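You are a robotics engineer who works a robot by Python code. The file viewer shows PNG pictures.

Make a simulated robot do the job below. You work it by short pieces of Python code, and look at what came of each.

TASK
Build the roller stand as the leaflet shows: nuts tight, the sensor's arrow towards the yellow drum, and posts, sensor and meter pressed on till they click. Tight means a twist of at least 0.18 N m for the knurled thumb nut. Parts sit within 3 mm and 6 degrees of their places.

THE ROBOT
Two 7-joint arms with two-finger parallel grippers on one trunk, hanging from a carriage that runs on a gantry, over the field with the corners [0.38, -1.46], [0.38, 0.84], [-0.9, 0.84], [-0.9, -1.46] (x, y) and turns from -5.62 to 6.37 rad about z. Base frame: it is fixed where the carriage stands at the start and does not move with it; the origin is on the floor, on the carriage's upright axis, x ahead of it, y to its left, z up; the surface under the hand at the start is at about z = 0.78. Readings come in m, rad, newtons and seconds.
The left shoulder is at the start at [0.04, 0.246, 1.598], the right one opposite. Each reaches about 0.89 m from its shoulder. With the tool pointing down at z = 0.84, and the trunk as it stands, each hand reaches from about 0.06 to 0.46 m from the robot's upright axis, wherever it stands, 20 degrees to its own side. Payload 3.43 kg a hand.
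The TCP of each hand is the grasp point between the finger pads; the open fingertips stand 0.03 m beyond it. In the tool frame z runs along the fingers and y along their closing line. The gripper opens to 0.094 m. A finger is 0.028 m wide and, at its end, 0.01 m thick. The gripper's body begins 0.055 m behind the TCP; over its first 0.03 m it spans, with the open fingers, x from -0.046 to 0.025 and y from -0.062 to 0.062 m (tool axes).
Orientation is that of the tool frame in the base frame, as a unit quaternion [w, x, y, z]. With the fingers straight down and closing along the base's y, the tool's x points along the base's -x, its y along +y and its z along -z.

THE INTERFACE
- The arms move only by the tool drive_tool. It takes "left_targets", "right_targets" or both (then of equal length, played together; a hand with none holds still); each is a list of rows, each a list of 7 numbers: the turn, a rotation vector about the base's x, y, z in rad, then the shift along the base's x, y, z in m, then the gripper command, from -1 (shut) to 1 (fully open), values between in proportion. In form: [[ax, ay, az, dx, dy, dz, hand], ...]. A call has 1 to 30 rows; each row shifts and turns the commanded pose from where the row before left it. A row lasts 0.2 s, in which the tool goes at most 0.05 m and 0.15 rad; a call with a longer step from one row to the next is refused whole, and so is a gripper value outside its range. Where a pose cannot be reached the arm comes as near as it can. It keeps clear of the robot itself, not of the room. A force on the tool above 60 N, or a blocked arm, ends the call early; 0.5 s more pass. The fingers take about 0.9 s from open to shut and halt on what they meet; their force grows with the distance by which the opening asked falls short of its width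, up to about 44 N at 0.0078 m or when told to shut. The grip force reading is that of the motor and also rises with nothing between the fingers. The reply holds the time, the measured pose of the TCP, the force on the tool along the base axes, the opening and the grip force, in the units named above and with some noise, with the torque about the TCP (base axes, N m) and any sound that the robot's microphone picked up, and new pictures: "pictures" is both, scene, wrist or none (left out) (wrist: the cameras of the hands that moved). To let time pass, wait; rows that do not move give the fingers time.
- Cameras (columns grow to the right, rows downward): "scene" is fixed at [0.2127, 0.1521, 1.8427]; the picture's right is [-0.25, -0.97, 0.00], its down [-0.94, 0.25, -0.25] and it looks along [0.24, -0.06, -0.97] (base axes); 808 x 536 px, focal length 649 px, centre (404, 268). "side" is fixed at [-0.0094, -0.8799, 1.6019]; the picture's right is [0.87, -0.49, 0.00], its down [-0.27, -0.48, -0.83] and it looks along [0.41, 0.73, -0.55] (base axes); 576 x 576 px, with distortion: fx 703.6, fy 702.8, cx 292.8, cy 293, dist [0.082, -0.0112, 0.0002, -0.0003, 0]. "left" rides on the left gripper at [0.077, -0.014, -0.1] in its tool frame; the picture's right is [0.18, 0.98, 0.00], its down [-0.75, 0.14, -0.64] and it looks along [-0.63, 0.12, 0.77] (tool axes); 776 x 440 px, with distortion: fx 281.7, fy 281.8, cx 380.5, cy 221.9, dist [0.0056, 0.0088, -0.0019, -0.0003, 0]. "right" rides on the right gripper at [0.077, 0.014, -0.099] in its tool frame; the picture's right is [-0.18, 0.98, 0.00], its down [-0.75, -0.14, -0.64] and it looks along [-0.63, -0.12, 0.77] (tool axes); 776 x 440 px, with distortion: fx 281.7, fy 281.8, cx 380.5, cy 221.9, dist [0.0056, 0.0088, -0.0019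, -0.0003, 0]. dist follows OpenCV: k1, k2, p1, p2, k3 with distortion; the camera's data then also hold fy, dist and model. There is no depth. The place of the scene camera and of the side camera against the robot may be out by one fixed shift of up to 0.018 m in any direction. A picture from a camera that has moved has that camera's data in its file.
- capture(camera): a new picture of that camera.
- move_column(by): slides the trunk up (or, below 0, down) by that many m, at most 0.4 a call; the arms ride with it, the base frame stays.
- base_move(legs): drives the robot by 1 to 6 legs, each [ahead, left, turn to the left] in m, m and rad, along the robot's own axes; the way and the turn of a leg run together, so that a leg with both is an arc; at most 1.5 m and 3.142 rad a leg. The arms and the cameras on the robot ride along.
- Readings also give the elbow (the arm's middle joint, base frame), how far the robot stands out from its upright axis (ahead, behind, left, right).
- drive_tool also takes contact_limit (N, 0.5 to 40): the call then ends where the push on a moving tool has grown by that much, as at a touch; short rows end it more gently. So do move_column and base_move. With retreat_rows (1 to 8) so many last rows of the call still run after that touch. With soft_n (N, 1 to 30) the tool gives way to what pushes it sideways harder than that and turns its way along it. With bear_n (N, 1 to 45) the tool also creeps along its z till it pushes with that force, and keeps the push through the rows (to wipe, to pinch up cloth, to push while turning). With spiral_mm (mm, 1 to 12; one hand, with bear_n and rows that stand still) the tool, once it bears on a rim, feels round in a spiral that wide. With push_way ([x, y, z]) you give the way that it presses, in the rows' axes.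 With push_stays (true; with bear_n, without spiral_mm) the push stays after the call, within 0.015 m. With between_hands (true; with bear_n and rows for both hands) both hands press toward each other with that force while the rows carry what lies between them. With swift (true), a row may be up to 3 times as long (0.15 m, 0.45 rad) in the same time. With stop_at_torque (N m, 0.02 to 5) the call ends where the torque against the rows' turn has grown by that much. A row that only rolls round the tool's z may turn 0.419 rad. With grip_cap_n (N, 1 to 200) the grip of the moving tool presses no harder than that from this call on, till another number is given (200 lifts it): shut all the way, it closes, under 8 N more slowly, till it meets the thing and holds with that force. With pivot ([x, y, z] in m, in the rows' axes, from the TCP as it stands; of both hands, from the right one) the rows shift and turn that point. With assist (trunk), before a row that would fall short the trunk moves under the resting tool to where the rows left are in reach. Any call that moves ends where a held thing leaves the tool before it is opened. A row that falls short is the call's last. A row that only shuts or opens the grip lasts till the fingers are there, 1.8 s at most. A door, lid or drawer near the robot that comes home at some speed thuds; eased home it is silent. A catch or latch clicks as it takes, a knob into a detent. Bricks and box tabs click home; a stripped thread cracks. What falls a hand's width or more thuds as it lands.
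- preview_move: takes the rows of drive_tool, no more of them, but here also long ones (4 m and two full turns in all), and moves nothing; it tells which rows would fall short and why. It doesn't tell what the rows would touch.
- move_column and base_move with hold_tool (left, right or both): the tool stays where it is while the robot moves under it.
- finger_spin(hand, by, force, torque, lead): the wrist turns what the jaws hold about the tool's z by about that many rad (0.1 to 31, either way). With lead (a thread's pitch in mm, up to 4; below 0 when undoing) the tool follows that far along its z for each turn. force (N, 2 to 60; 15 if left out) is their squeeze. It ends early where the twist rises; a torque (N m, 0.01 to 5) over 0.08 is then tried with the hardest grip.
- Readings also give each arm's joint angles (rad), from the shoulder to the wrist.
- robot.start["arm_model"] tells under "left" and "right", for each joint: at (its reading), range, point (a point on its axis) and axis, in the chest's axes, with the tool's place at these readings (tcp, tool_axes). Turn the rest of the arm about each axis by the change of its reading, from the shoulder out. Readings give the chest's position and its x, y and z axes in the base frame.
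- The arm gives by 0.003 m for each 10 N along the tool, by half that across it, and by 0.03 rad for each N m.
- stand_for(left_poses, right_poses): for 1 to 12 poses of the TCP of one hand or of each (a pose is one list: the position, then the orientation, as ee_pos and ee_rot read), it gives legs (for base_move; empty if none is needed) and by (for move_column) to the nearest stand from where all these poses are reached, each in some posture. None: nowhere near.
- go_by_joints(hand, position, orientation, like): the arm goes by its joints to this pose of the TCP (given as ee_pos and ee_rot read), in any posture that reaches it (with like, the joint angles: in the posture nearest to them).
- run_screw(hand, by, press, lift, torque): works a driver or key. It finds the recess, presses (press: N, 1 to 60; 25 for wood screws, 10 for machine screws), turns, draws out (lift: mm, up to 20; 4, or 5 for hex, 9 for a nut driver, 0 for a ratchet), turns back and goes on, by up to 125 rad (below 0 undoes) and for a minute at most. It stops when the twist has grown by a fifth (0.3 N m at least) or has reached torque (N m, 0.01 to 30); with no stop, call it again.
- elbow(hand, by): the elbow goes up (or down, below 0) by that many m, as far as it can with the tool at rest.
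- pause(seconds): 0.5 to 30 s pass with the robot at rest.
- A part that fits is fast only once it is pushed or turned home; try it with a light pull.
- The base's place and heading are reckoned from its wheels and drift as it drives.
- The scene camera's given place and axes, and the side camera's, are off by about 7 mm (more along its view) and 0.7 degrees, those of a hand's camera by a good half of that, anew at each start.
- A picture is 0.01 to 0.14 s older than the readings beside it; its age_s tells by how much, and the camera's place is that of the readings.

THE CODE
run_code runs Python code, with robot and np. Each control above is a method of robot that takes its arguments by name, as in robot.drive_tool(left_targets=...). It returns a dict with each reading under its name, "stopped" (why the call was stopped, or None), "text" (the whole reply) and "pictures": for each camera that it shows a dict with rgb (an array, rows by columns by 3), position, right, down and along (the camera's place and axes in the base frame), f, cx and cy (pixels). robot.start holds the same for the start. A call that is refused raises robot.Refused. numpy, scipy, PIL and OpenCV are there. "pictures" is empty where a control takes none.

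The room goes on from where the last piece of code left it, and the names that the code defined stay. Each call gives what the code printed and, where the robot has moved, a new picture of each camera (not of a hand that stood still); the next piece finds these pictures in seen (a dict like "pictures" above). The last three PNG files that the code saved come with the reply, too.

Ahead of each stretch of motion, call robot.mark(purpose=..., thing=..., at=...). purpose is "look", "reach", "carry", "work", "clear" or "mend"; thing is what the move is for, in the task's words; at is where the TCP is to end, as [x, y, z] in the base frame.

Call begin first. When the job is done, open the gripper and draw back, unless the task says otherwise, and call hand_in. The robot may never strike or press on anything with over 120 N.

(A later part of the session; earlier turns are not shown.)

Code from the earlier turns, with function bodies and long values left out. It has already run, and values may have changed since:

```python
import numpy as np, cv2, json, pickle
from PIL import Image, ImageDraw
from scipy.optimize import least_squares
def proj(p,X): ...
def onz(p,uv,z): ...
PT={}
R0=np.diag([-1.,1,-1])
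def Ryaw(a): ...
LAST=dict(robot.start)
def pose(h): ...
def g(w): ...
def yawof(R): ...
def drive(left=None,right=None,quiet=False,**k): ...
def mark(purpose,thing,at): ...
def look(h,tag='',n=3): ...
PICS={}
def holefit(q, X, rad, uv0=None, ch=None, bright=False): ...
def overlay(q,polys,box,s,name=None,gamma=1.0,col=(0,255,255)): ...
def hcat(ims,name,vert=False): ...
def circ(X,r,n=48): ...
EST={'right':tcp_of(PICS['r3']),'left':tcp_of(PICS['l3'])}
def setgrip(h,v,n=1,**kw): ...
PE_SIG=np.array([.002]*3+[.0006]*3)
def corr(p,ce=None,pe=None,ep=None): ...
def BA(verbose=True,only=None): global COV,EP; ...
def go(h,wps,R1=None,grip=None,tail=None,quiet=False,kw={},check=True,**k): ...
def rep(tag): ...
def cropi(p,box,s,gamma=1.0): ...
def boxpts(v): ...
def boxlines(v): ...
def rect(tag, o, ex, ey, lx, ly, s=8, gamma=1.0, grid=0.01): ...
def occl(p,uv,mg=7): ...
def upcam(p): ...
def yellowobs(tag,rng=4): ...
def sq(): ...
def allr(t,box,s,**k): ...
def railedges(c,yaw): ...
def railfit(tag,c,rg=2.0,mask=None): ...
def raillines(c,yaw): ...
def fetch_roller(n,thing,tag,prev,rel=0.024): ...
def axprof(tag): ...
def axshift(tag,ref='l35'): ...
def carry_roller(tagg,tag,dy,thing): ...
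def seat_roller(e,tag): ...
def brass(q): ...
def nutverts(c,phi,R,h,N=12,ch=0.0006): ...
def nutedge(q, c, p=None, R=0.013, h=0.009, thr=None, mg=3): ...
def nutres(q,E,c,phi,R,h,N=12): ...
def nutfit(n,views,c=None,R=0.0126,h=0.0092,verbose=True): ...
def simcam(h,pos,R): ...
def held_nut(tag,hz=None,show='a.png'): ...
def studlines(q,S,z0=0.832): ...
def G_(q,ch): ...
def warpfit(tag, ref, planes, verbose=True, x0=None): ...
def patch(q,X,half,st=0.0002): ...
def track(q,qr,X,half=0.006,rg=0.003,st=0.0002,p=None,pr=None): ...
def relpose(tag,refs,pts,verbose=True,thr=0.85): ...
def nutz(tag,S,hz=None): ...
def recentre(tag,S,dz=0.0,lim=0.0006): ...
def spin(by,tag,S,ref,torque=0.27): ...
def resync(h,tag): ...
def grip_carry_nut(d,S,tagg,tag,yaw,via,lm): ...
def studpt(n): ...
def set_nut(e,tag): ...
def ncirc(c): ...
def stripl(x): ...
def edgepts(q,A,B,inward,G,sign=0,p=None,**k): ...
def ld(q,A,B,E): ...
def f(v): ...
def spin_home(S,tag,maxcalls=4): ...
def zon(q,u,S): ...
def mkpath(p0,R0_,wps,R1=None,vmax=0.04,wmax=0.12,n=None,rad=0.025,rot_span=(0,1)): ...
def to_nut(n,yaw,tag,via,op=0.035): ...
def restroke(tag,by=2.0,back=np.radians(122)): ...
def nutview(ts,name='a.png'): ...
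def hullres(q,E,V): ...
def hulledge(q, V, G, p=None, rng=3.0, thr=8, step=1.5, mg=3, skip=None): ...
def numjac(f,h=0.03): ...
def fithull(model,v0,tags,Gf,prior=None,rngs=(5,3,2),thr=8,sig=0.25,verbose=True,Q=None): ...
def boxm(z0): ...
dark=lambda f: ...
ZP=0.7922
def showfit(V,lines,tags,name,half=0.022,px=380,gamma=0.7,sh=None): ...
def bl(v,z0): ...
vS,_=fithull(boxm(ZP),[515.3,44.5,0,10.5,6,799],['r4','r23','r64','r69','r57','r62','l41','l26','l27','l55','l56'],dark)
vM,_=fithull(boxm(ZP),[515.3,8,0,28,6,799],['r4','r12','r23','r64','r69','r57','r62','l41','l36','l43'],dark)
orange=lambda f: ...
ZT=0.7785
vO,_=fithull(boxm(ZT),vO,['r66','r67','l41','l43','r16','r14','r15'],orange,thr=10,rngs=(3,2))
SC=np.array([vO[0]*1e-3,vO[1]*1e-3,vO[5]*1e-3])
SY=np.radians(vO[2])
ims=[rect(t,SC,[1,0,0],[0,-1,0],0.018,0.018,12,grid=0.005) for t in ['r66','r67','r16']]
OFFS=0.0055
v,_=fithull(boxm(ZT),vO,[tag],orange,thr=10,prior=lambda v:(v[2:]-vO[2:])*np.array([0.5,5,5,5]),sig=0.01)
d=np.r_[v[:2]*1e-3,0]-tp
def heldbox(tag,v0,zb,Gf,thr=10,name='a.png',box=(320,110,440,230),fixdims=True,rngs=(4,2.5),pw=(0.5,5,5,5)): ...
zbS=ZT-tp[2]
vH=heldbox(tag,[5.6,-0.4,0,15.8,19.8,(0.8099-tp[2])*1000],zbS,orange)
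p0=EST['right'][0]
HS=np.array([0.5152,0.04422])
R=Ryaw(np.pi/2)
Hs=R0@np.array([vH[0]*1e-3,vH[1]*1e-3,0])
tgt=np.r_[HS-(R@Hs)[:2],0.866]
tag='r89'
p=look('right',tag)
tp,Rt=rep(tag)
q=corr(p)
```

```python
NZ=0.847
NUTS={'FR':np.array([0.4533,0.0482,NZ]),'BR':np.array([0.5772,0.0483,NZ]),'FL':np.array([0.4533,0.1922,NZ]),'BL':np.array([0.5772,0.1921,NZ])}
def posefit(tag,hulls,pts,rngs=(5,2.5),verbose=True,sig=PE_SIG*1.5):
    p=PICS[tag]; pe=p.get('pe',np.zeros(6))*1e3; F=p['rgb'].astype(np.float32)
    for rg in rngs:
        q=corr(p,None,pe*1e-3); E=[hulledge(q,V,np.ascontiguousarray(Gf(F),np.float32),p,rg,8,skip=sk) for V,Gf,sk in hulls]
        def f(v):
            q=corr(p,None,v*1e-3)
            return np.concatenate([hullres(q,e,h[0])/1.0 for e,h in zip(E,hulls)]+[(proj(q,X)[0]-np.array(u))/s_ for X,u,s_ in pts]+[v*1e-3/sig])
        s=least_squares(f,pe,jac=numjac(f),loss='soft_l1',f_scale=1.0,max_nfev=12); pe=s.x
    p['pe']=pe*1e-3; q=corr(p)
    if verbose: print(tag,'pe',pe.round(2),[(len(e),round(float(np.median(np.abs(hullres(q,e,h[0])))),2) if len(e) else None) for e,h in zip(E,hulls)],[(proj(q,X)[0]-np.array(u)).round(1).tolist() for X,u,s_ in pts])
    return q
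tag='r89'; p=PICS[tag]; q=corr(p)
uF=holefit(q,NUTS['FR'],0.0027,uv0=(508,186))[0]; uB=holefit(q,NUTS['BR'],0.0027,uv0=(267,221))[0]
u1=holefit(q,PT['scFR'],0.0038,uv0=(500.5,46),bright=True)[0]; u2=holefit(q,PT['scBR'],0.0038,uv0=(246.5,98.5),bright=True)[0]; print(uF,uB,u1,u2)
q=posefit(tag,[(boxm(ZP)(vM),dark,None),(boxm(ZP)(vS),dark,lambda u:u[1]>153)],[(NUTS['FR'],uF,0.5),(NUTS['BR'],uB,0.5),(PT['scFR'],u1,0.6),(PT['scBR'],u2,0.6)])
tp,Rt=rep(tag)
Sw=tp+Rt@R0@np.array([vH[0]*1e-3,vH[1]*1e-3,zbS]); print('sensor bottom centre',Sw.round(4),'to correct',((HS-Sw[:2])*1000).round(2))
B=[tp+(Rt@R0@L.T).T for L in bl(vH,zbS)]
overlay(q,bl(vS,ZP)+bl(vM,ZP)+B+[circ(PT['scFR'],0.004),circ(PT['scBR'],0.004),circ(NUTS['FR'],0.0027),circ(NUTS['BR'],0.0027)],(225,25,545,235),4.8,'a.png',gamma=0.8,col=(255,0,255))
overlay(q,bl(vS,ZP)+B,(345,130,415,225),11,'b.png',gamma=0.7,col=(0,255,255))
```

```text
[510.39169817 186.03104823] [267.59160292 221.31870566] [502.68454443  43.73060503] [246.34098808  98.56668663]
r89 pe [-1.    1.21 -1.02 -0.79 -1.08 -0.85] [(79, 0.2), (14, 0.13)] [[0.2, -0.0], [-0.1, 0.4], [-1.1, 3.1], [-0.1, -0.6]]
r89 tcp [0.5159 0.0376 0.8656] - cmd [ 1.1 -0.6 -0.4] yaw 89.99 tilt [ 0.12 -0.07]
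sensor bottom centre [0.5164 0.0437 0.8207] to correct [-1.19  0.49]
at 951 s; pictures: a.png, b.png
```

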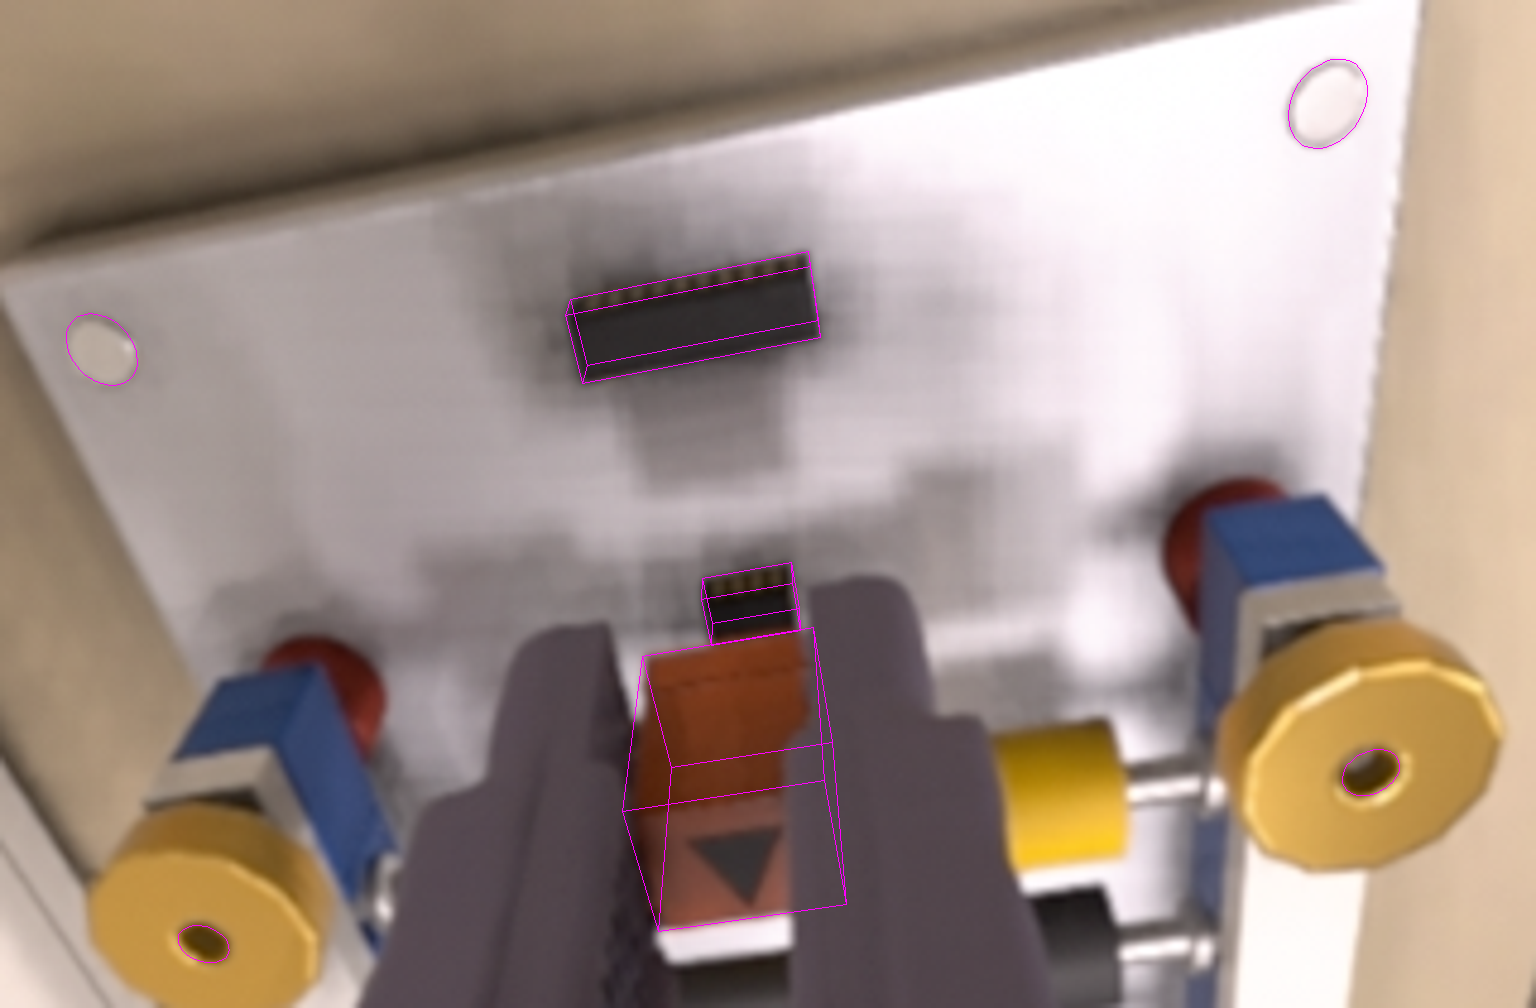

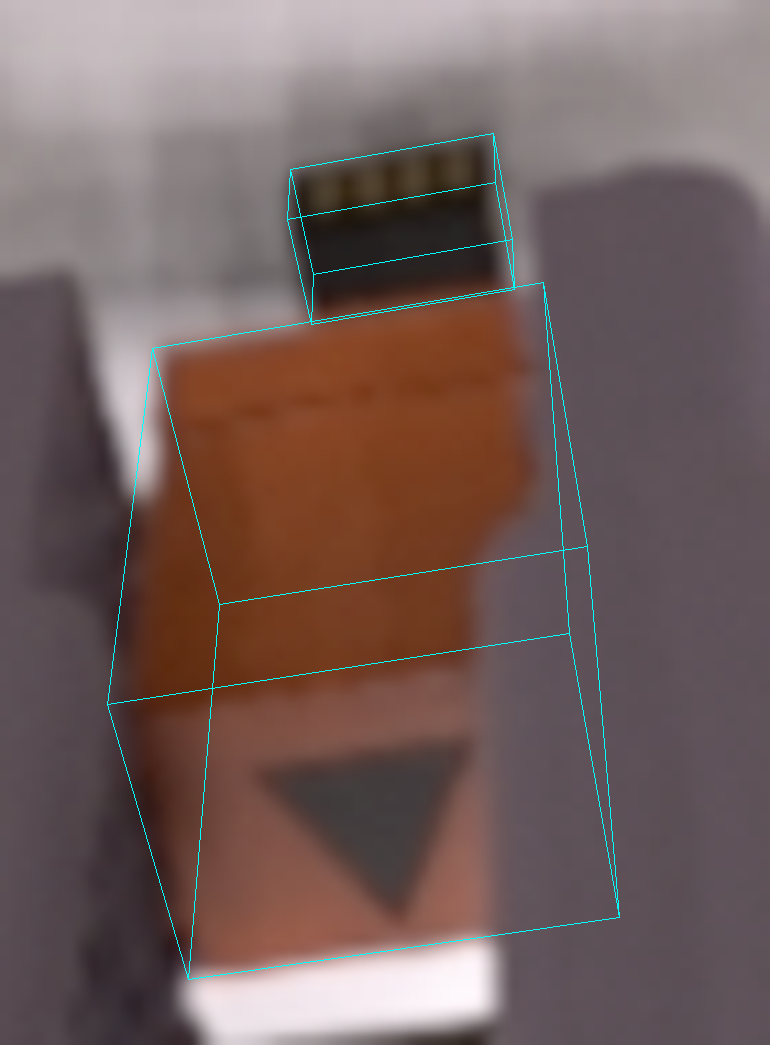

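```python
p0=EST['right'][0]; e=np.array([-0.0010,0.0005])
r=drive(right=[[0,0,0,e[0],e[1],-0.005,-1]]+[[0,0,0,0,0,-0.005,-1]]*2+[[0,0,0,0,0,-0.004,-1]]+[[0,0,0,0,0,-0.0015,-1]]*7,contact_limit=5)
EST['right']=(np.array([p0[0]+e[0],p0[1]+e[1],p0[2]-0.0295 if r['stopped'] is None else pose('right')[0][2]]),EST['right'][1])
def look_plate(tag,hulls):
    p=look('right',tag); q=corr(p); pts=[]
    for n in('FR','BR'):
        u0=proj(q,NUTS[n])[0]
        if not occl(p,u0): pts.append((NUTS[n],holefit(q,NUTS[n],0.0027)[0],0.5))
    q=posefit(tag,hulls,pts); return q,rep(tag)
q,(tp,Rt)=look_plate('r90',[(boxm(ZP)(vM),dark,None)])
Sw=tp+Rt@R0@np.array([vH[0]*1e-3,-0.0002,zbS]); print('sensor bottom centre',Sw.round(4),'off',((Sw[:2]-HS)*1000).round(2))
B=[tp+(Rt@R0@L.T).T for L in bl(vH,zbS)]
hcat([overlay(q,bl(vS,ZP)+B,(345,130,415,225),10,gamma=0.7,col=(0,255,255)),cropi(PICS['r90'],(345,130,415,225),10,gamma=0.7)],'a.png')
s=look('side','sd90',n=6); cropi(s,(270,295,330,355),15,gamma=0.8).save('b.png')
```

```text
right t=953.9 [0.5148 0.0391 0.839 ] yaw 90.16 tilt [ 0.08 -0.08] F [-0.2, 0.2, -1.6] M [-0.05, 0.03, 0.0] w 0.0186 gf 43.3 q [ 1.13  0.39 -2.02  1.8  -1.03 -0.53  1.35]
  stopped: stopped in row 11 (right hand): the force on the tool changed by as much as was asked; the commanded pose now lies on the row's line, as far along as the tool got | ["right joints allow a turn about the tool's z of: [1.92, -4.538]", 'heard: snap', 'stops so far: 1, the hardest at 76 N', "stopped in row 11 (right hand): the force on the tool changed by as much as was asked; the commanded pose now lies on the row's line, as far along as the tool got"] chest [0.2194, 0.1322, 1.3869]
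r90 pe [ 0.55  0.53 -0.68  0.12 -0.94  1.01] [(95, 0.19)] [[-0.1, 0.1], [-0.4, 0.3]]
r90 tcp [0.515  0.0378 0.8377] - cmd [ 1.2 -0.9 -1.3] yaw 90.09 tilt [ 0.05 -0.06]
sensor bottom centre [0.5153 0.0438 0.7929] off [ 0.05 -0.39]
at 954 s; pictures: scene, right, side, a.png, b.png
```

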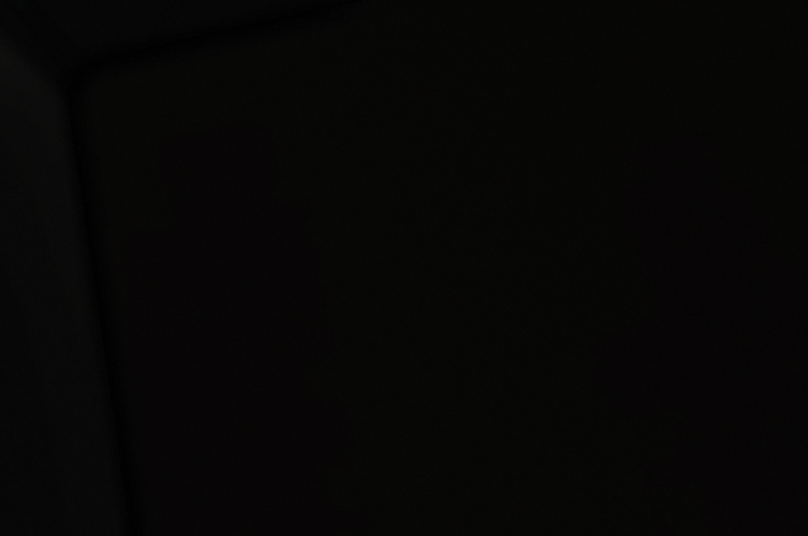

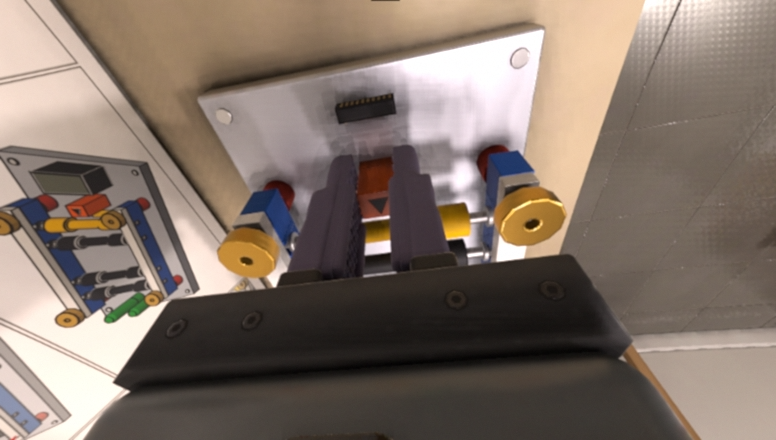

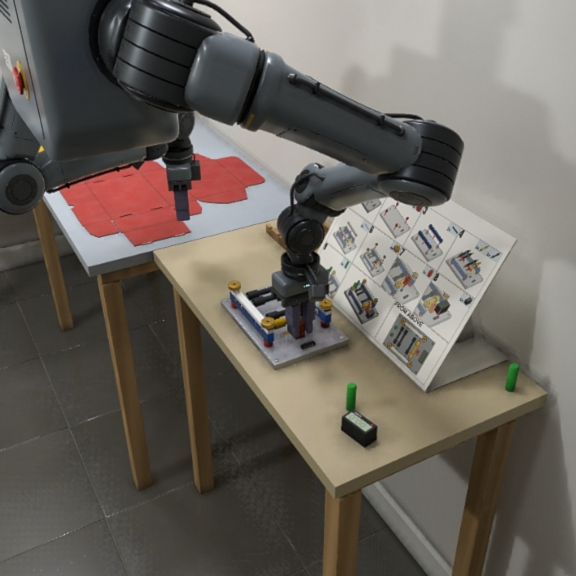

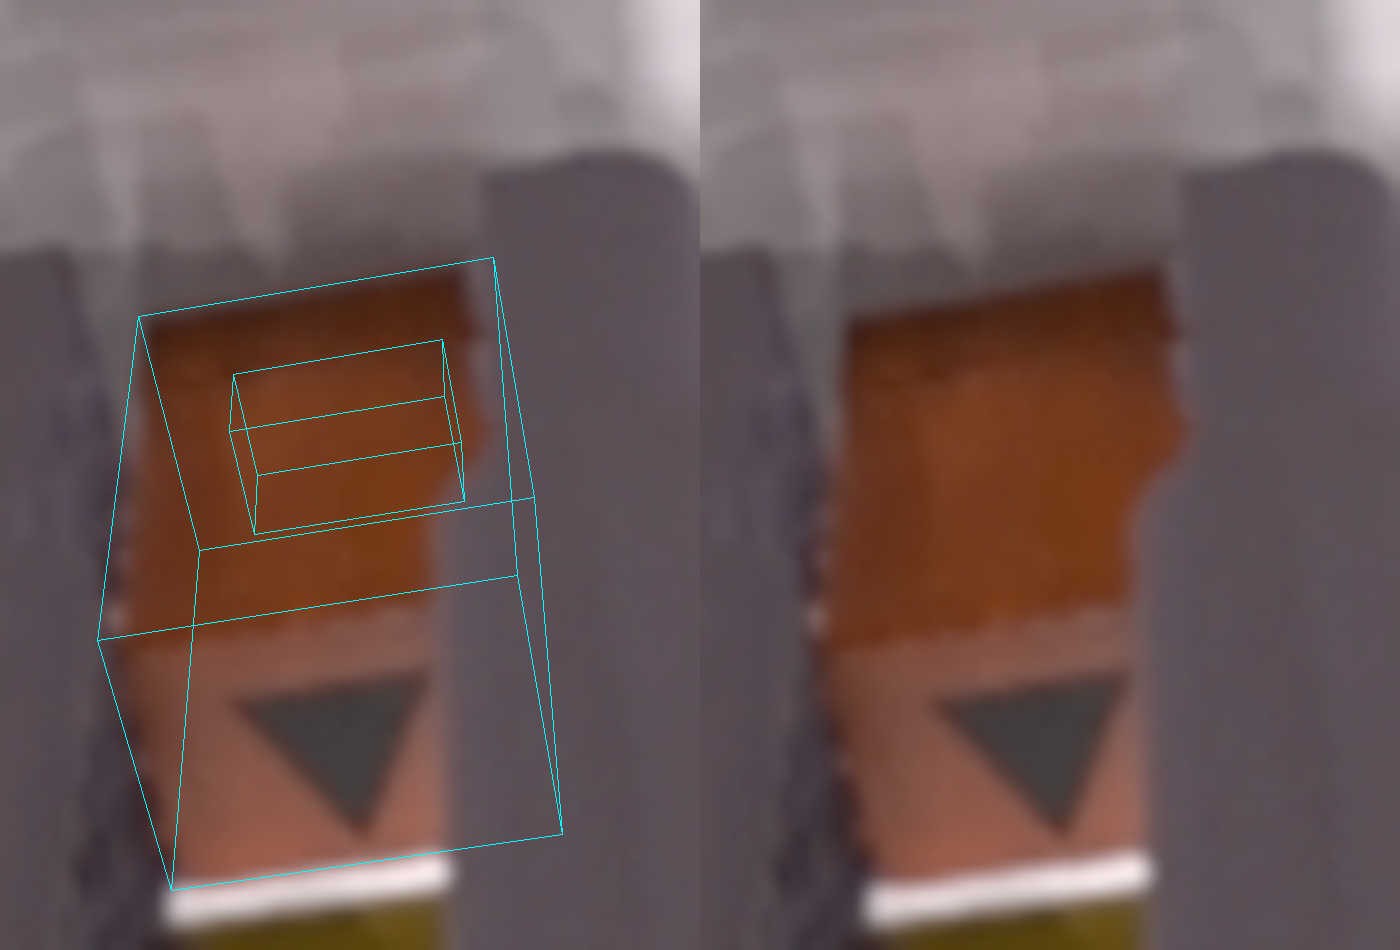

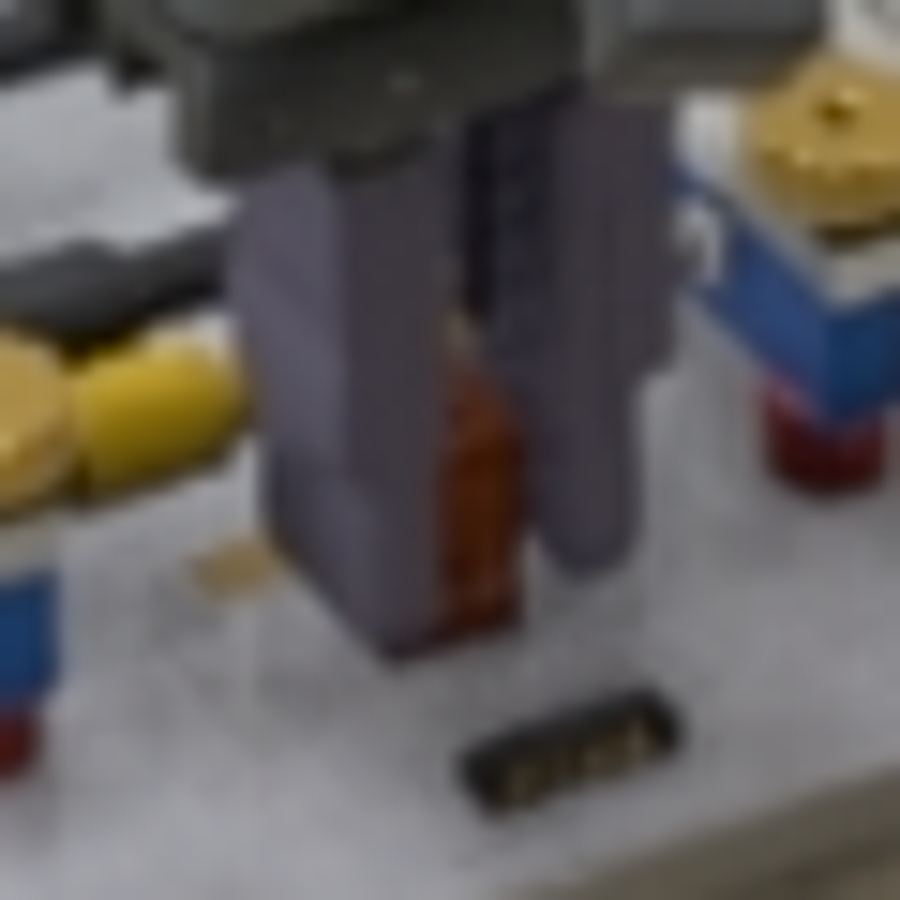

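```python
def press_pull(thing,down=0.0045,pull=2.6):
    mark('work',thing,EST['right'][0])
    r=drive(right=[[0,0,0,0,0,-down/2,-1]]*2+[[0,0,0,0,0,0,-1]]*3); fz=r['right_mean force'][2]; z1=pose('right')[0][2]
    up=(fz+pull)*0.0003; print('pressed with',fz,'-> up',round(up,4))
    r=drive(right=[[0,0,0,0,0,up*0.6,-1],[0,0,0,0,0,up*0.4,-1]]+[[0,0,0,0,0,0,-1]]*4); 
    EST['right']=(EST['right'][0]+[0,0,up-down],EST['right'][1]); return r
r=press_pull('sensor')
q,(tp,Rt)=look_plate('r91',[(boxm(ZP)(vM),dark,None)])
hcat([cropi(PICS[t],(345,130,415,225),10,gamma=0.7) for t in('r90','r91')],'a.png')
```

```text
right t=955.0 [0.5148 0.0391 0.8389] yaw 90.16 tilt [ 0.08 -0.08] F [-0.8, -2.0, 11.5] M [-0.08, 0.08, -0.04] w 0.0186 gf 44.1 q [ 1.13  0.39 -2.02  1.8  -1.03 -0.53  1.35]
  stopped: None | ['left_mean force: [0.32, -0.33, -0.02]', 'right_mean force: [-0.6, -1.53, 11.9]', "right joints allow a turn about the tool's z of: [1.92, -4.538]", 'stops so far: 1, the hardest at 76 N'] chest [0.2197, 0.1318, 1.3869]
pressed with 11.9 -> up 0.0043
right t=956.3 [0.5148 0.0391 0.839 ] yaw 90.16 tilt [ 0.08 -0.08] F [0.9, 0.5, 0.2] M [-0.03, 0.03, 0.01] w 0.0186 gf 44.0 q [ 1.13  0.39 -2.02  1.8  -1.03 -0.53  1.35]
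  stopped: None | ['left_mean force: [0.17, -0.07, 0.16]', 'right_mean force: [0.1, -0.18, -0.12]', "right joints allow a turn about the tool's z of: [1.92, -4.538]", 'stops so far: 1, the hardest at 76 N'] chest [0.2195, 0.1322, 1.3869]
r91 pe [ 0.41  0.56 -0.74  0.11 -0.89  1.11] [(96, 0.17)] [[-0.1, 0.1], [-0.3, 0.2]]
r91 tcp [0.515  0.0377 0.8377] - cmd [ 1.2 -1.  -1.1] yaw 90.09 tilt [ 0.07 -0.06]
at 956 s; pictures: scene, side, a.png
```

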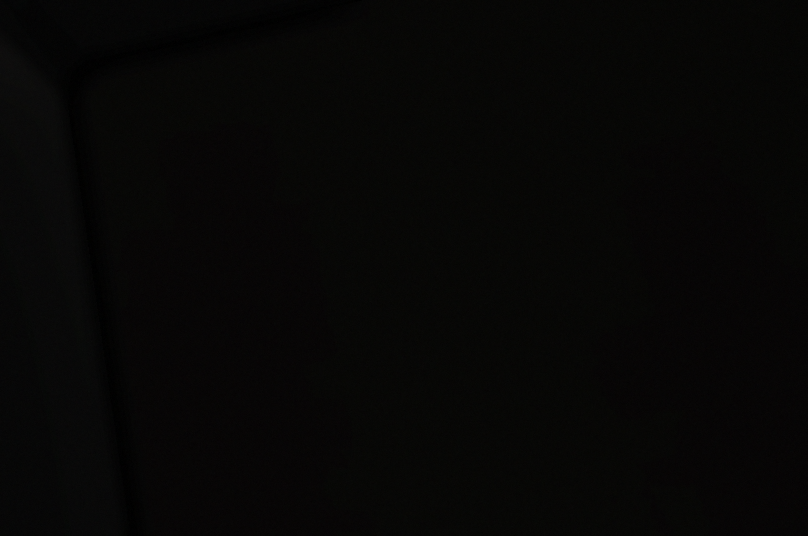

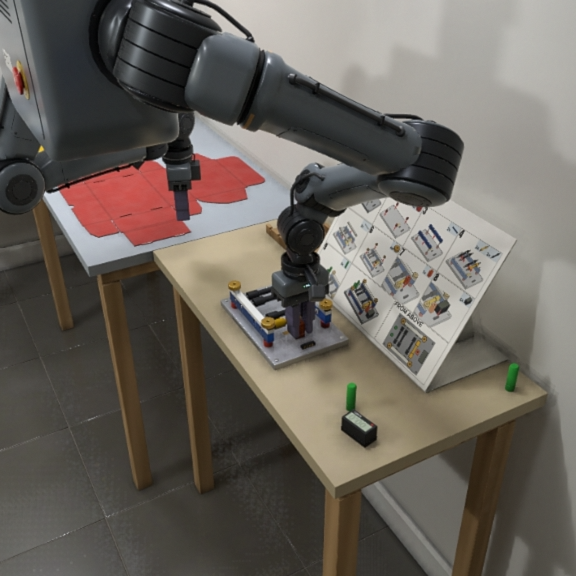

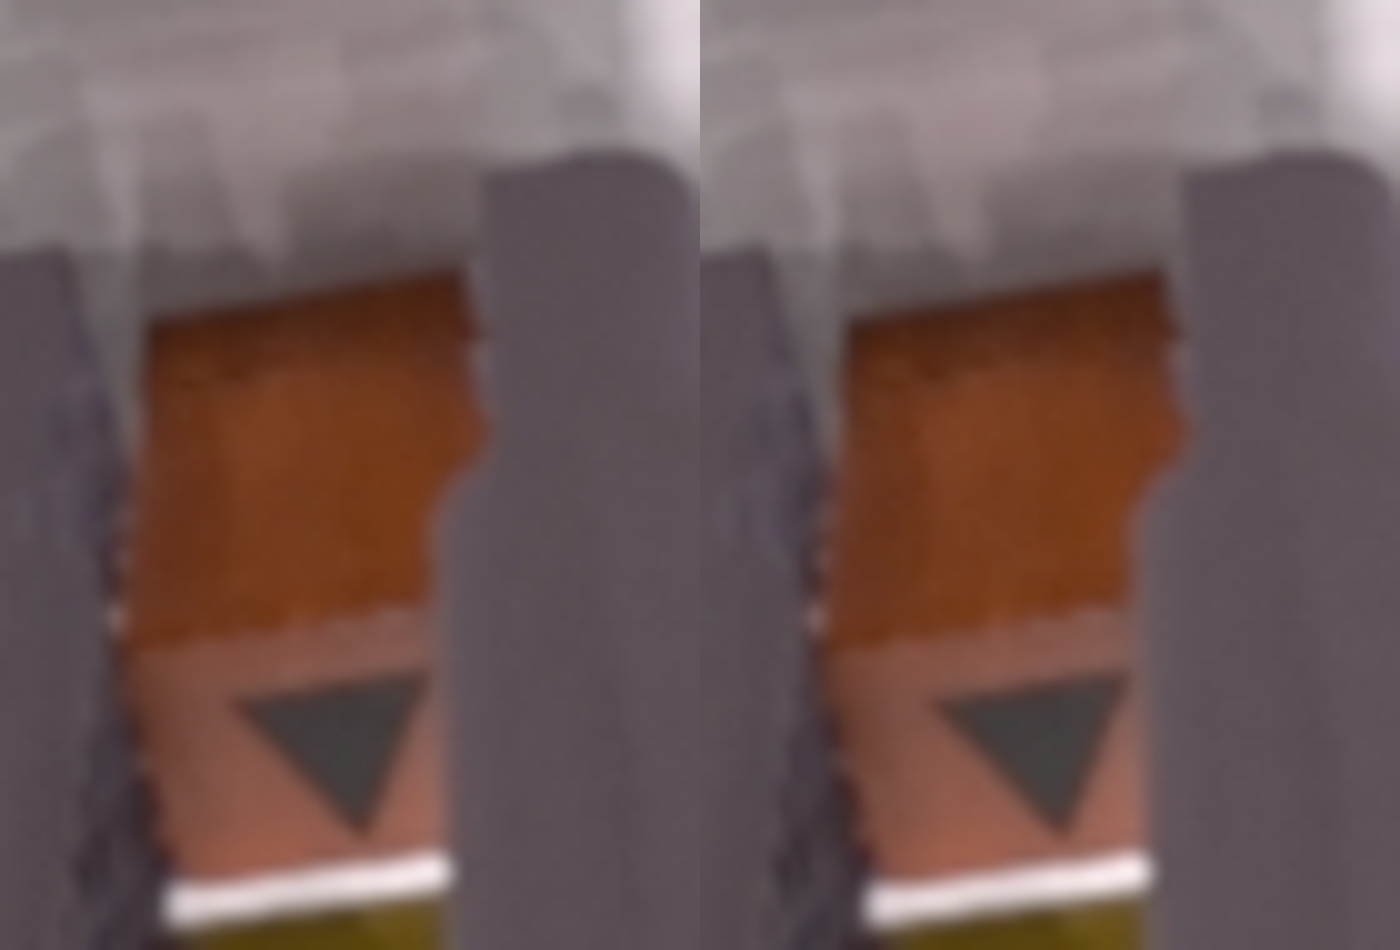

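```python
r=drive(right=[[0,0,0,0,0,0.001,-1]]+[[0,0,0,0,0,0,-1]]*4)
EST['right']=(EST['right'][0]+[0,0,0.001],EST['right'][1])
# meanwhile: the meter's pose from earlier pictures
ims=[]
for t in ['r57','r58','r59','r60','r69','r70','r62']:
    q=corr(PICS[t]); print(t,proj(q,[0.478,-0.212,0.795])[0].round())
hcat([cropi(PICS['r57'],(130,180,270,290),5.4,gamma=0.7),cropi(PICS['r58'],(110,200,250,310),5.4,gamma=0.7)],'a.png')
hcat([cropi(PICS['r69'],(0,0,240,110),6,gamma=0.7)],'b.png')
s=look('side','sd91',n=8); cropi(s,(325,375,395,455),11,gamma=0.7).save('c.png')
```

```text
right t=957.4 [0.5148 0.0391 0.839 ] yaw 90.16 tilt [ 0.08 -0.08] F [0.7, 0.5, -3.6] M [-0.08, -0.03, -0.01] w 0.0186 gf 43.9 q [ 1.13  0.39 -2.02  1.8  -1.03 -0.53  1.35]
  stopped: None | ['left_mean force: [0.13, 0.11, 0.16]', 'right_mean force: [0.78, 0.7, -3.51]', "right joints allow a turn about the tool's z of: [1.92, -4.538]", 'stops so far: 1, the hardest at 76 N'] chest [0.2194, 0.1322, 1.3869]
r57 [205. 236.]
r58 [192. 259.]
r59 [ 87. 202.]
r60 [ 61. 221.]
r69 [133.  34.]
r70 [78. 41.]
r62 [734. 205.]
at 957 s; pictures: scene, side, a.png, b.png, c.png
```

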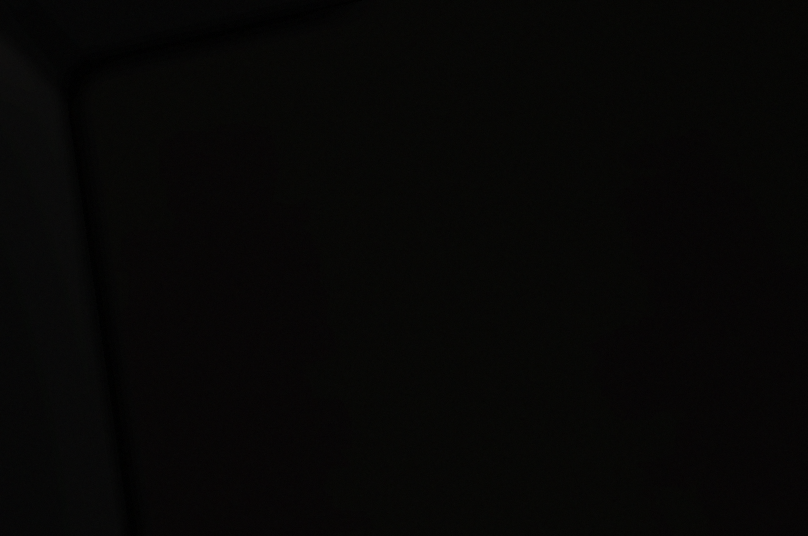

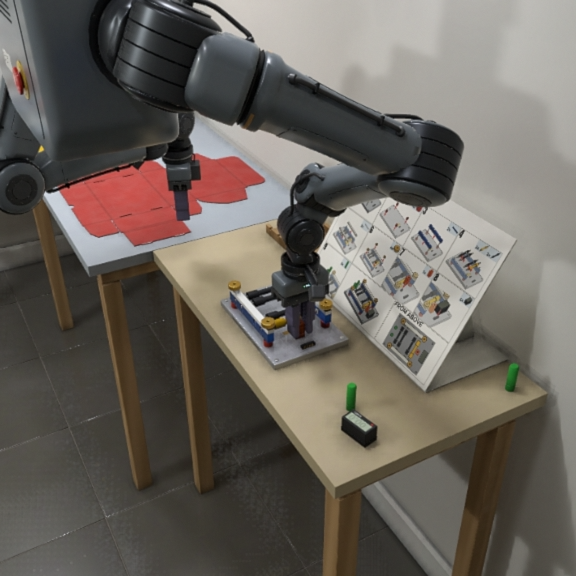

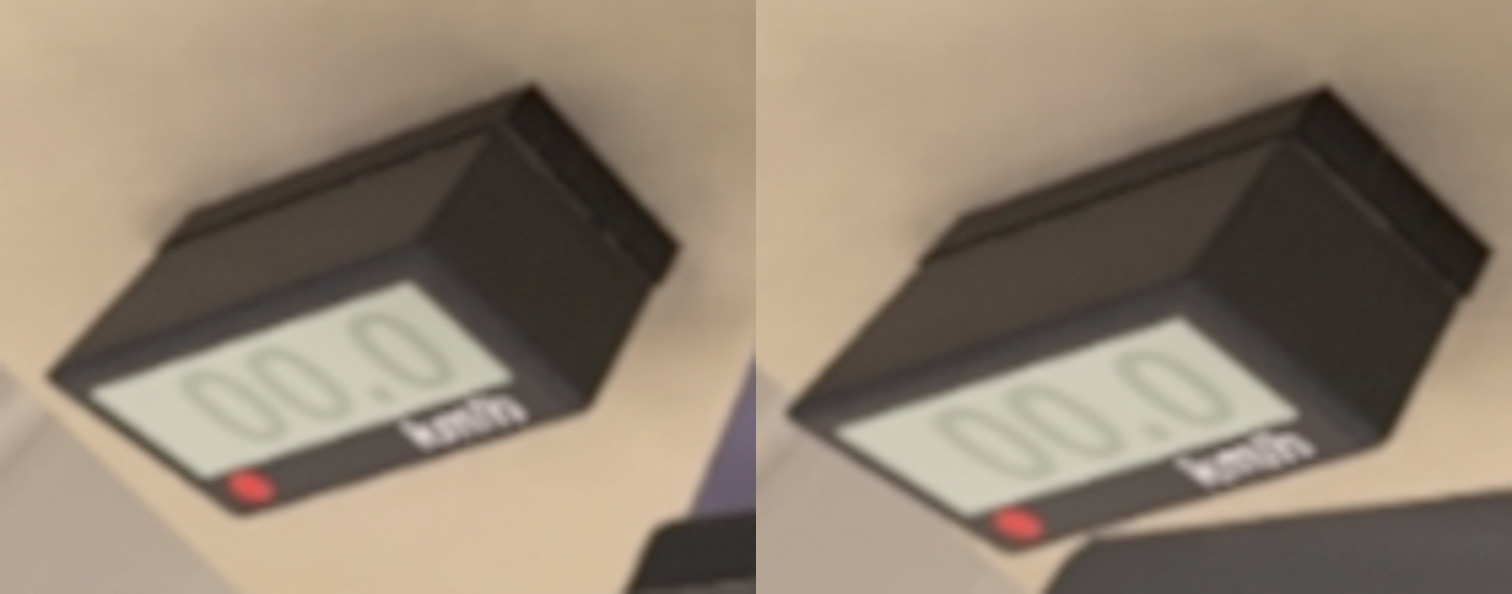

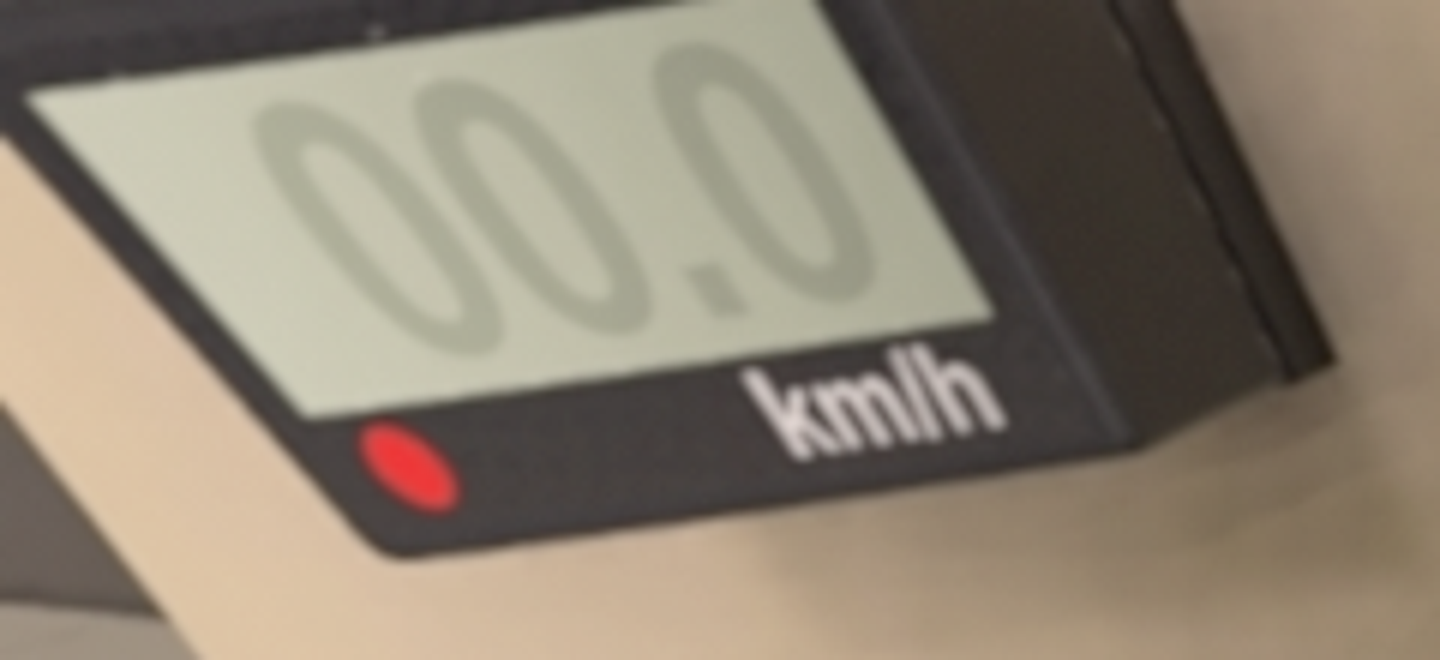

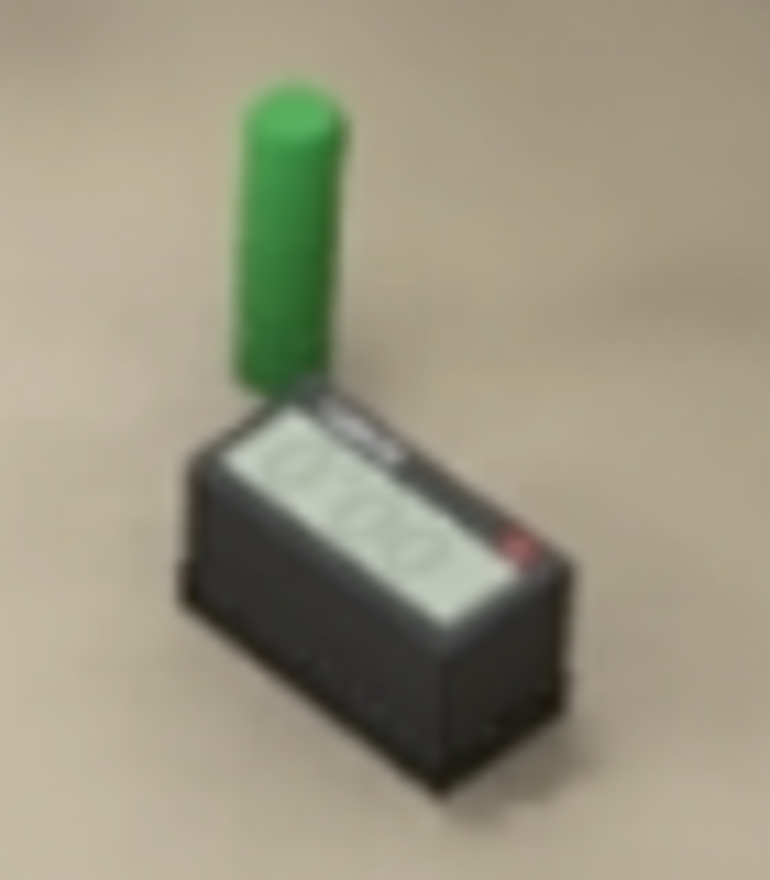

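```python
ex=np.array([0,-1,0.]); ey=-np.array([0.577,0,1])/np.hypot(0.577,1)
def lp(y,z): return np.array([0.636+0.577*(z-0.783),y,z])
hcat([rect('r88',lp(-0.115,0.822),ex,ey,0.06,0.045,8,grid=0.02),rect('r87',lp(-0.15,0.905),ex,ey,0.035,0.045,8,grid=0.02)],'a.png')
rect('r89',lp(0.035,0.822),ex,ey,0.07,0.05,10,grid=0.02).save('b.png')
def meterm(zb):
    def m(v): return np.vstack([boxpts([v[0]*1e-3,v[1]*1e-3,np.radians(v[2]),v[3]*1e-3,v[4]*1e-3,zb,zb+0.007]),boxpts([v[0]*1e-3,v[1]*1e-3,np.radians(v[2]),(v[3]-1.2)*1e-3,(v[4]-1.2)*1e-3,zb,v[5]*1e-3])])
    return m
dk=lambda f:-f[...,0]
for t in ['r57','r58']:
    q=corr(PICS[t]); o={'r57':(130,180),'r58':(110,200)}[t]; C={'r57':[(48,375),(240,517),(590,410),(425,243)],'r58':[(787-756,412),(1012-756,553),(1388-756,443),(1195-756,277)]}[t]
    print([onz(q,(o[0]+x/5.4,o[1]+y/5.4),0.809).round(4).tolist() for x,y in C])
```

```text
[[0.4711, -0.2425, 0.809], [0.4966, -0.2371, 0.809], [0.4856, -0.1869, 0.809], [0.4596, -0.1916, 0.809]]
[[0.4717, -0.2447, 0.809], [0.4976, -0.2388, 0.809], [0.4858, -0.1879, 0.809], [0.4599, -0.1932, 0.809]]
at 957 s; pictures: a.png, b.png
```

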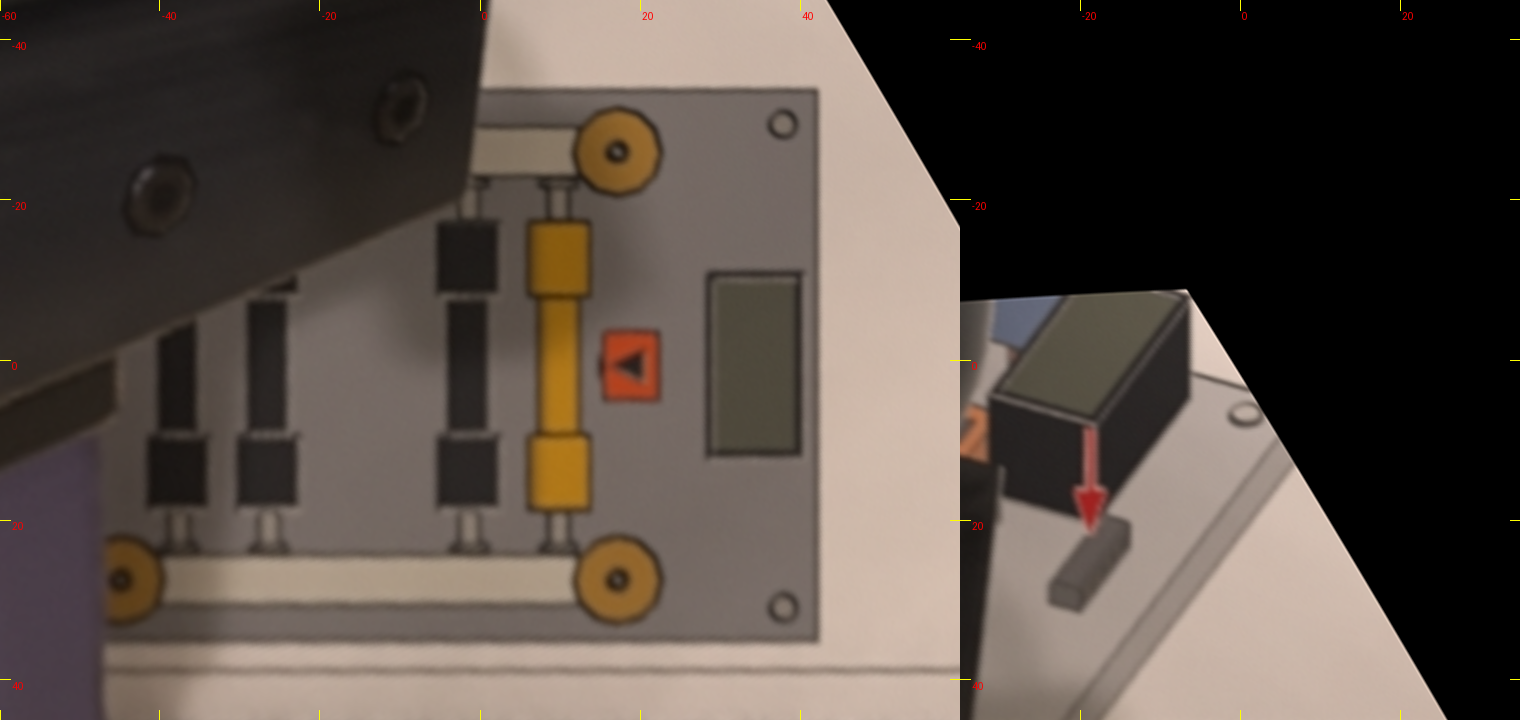

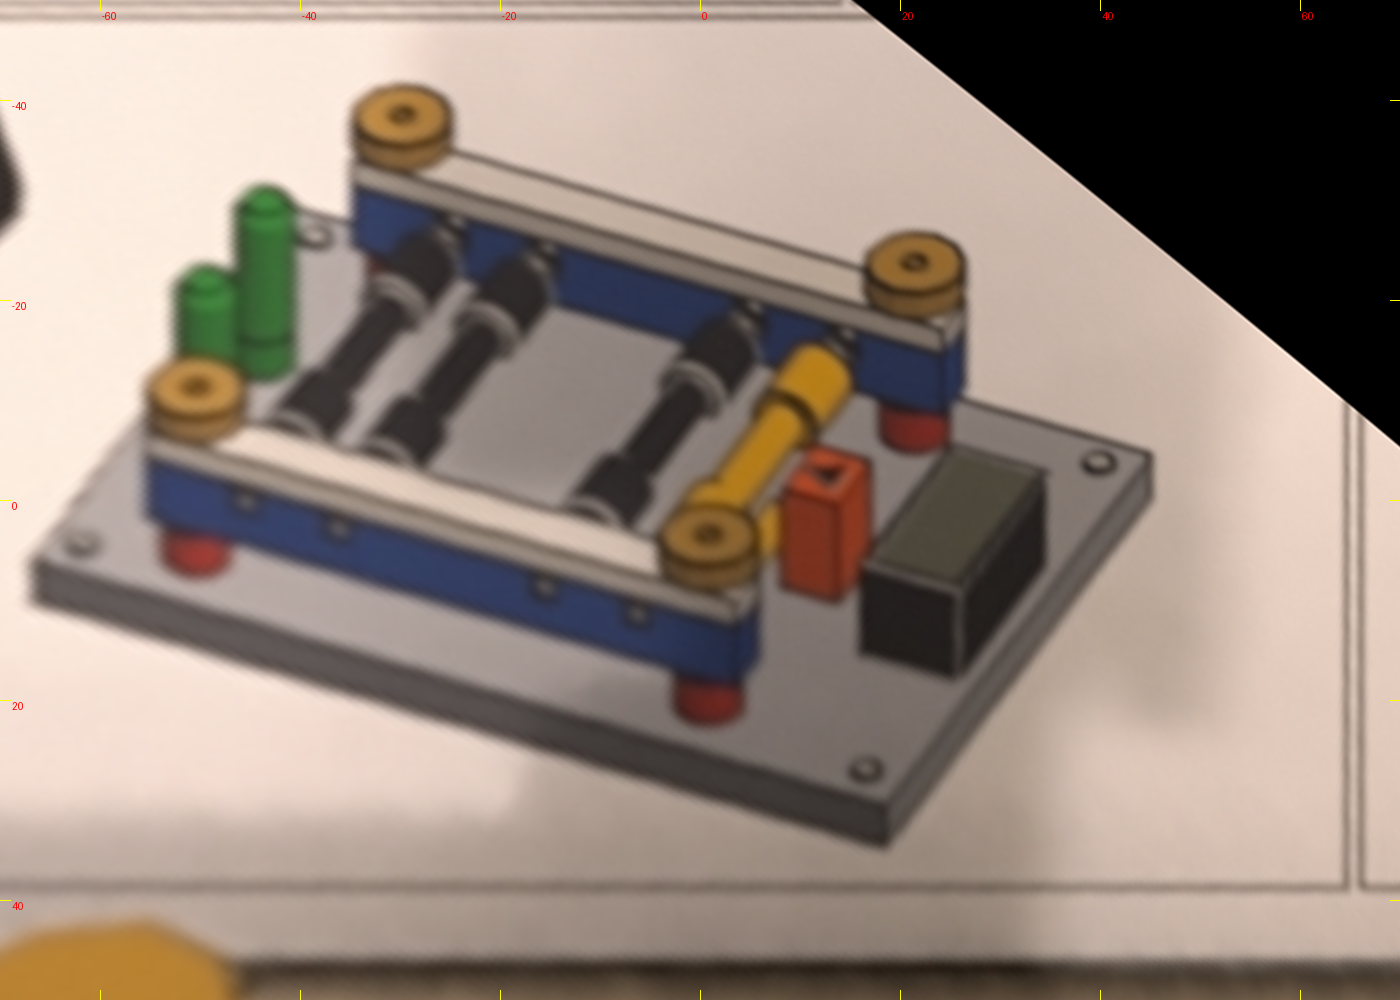

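```python
for t in ['r59','r60']: pass
vT,_=fithull(meterm(ZT),[478.5,-215,102.2,53,27.5,809],['r57','r58','r59','r60','r61','r3','r4','r23'],dk,rngs=(5,3,2))
def ml(v,zb): return boxlines([v[0]*1e-3,v[1]*1e-3,np.radians(v[2]),v[3]*1e-3,v[4]*1e-3,zb,zb+0.007])+boxlines([v[0]*1e-3,v[1]*1e-3,np.radians(v[2]),(v[3]-1.2)*1e-3,(v[4]-1.2)*1e-3,zb+0.007,v[5]*1e-3])
showfit(meterm(ZT)(vT),ml(vT,ZT),['r57','r58','r59','r4'],'a.png',half=0.042)
green=lambda f:(f[...,1]-f[...,0])/(f[...,0]+f[...,1]+10)*255
def postv(c,r,zb,zt,ch=0.003): return np.vstack([circ([c[0],c[1],zb],r,25),circ([c[0],c[1],zt-ch],r,25),circ([c[0],c[1],zt],r-ch*0.8,25)])
def postm(zb): return lambda v:postv(v[:2]*1e-3,v[2]*1e-3,zb,v[3]*1e-3)
def pl(v,zb): V=postm(zb)(v); return [V[:25],V[25:50],V[50:]]
vP,_=fithull(postm(ZT),[502,-160,7.2,831],['r59','r60','r61','r64','r65','r69','r70','r62'],green,rngs=(6,3,2))
showfit(postm(ZT)(vP),pl(vP,ZT),['r60','r64','r69','r70'],'b.png',half=0.032)
for t in PICS:
    q=corr(PICS[t]); u=proj(q,[0.770,-0.2525,0.805])[0]; ok=(np.array([0.77,-0.2525,0.805])-q['position'])@q['along']>0.02
    if ok and 0<u[0]<q['rgb'].shape[1] and 0<u[1]<q['rgb'].shape[0] and not occl(PICS[t],u) and t[:2]!='sd': print(t,u.round(),end='; ')
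```

```text
[ 480.03 -216.68  102.5    53.02   27.59  808.43] [('r57', 190, [-0.4, 0.4], 0.22), ('r58', 188, [0.1, -1.5], 0.2), ('r59', 149, [-0.0, -0.0], 0.15), ('r60', 158, [0.1, -0.2], 0.13), ('r61', 161, [-0.2, -0.1], 0.15), ('r3', 40, [0.1, 0.1], 0.11), ('r4', 52, [-0.1, 0.0], 0.1), ('r23', 134, [0.2, 0.3], 0.1)]
[ 502.06 -159.98    7.67  831.19] [('r59', 92, [0.0, -0.1], 0.65), ('r60', 106, [0.1, -0.1], 0.59), ('r61', 103, [0.1, -0.3], 0.59), ('r64', 153, [-0.1, 0.0], 0.1), ('r65', 211, [0.5, 1.0], 0.35), ('r69', 110, [-0.3, 0.4], 0.14), ('r70', 144, [0.0, 1.6], 0.16), ('r62', 110, [-0.5, -0.9], 0.27)]
r1 [359. 267.]; sc1 [549.  60.]; r2 [357. 267.]; l0 [135. 216.]; r0 [398. 212.]; sc0 [549.  60.]; r12 [ 47. 347.]; l36 [ 17. 337.]; l37 [ 14. 340.]; l38 [  2. 349.]; r66 [110. 293.]; r67 [ 90. 315.]; r71 [ 17. 337.]; r80_1 [ 32. 353.];
at 957 s; pictures: a.png, b.png
```

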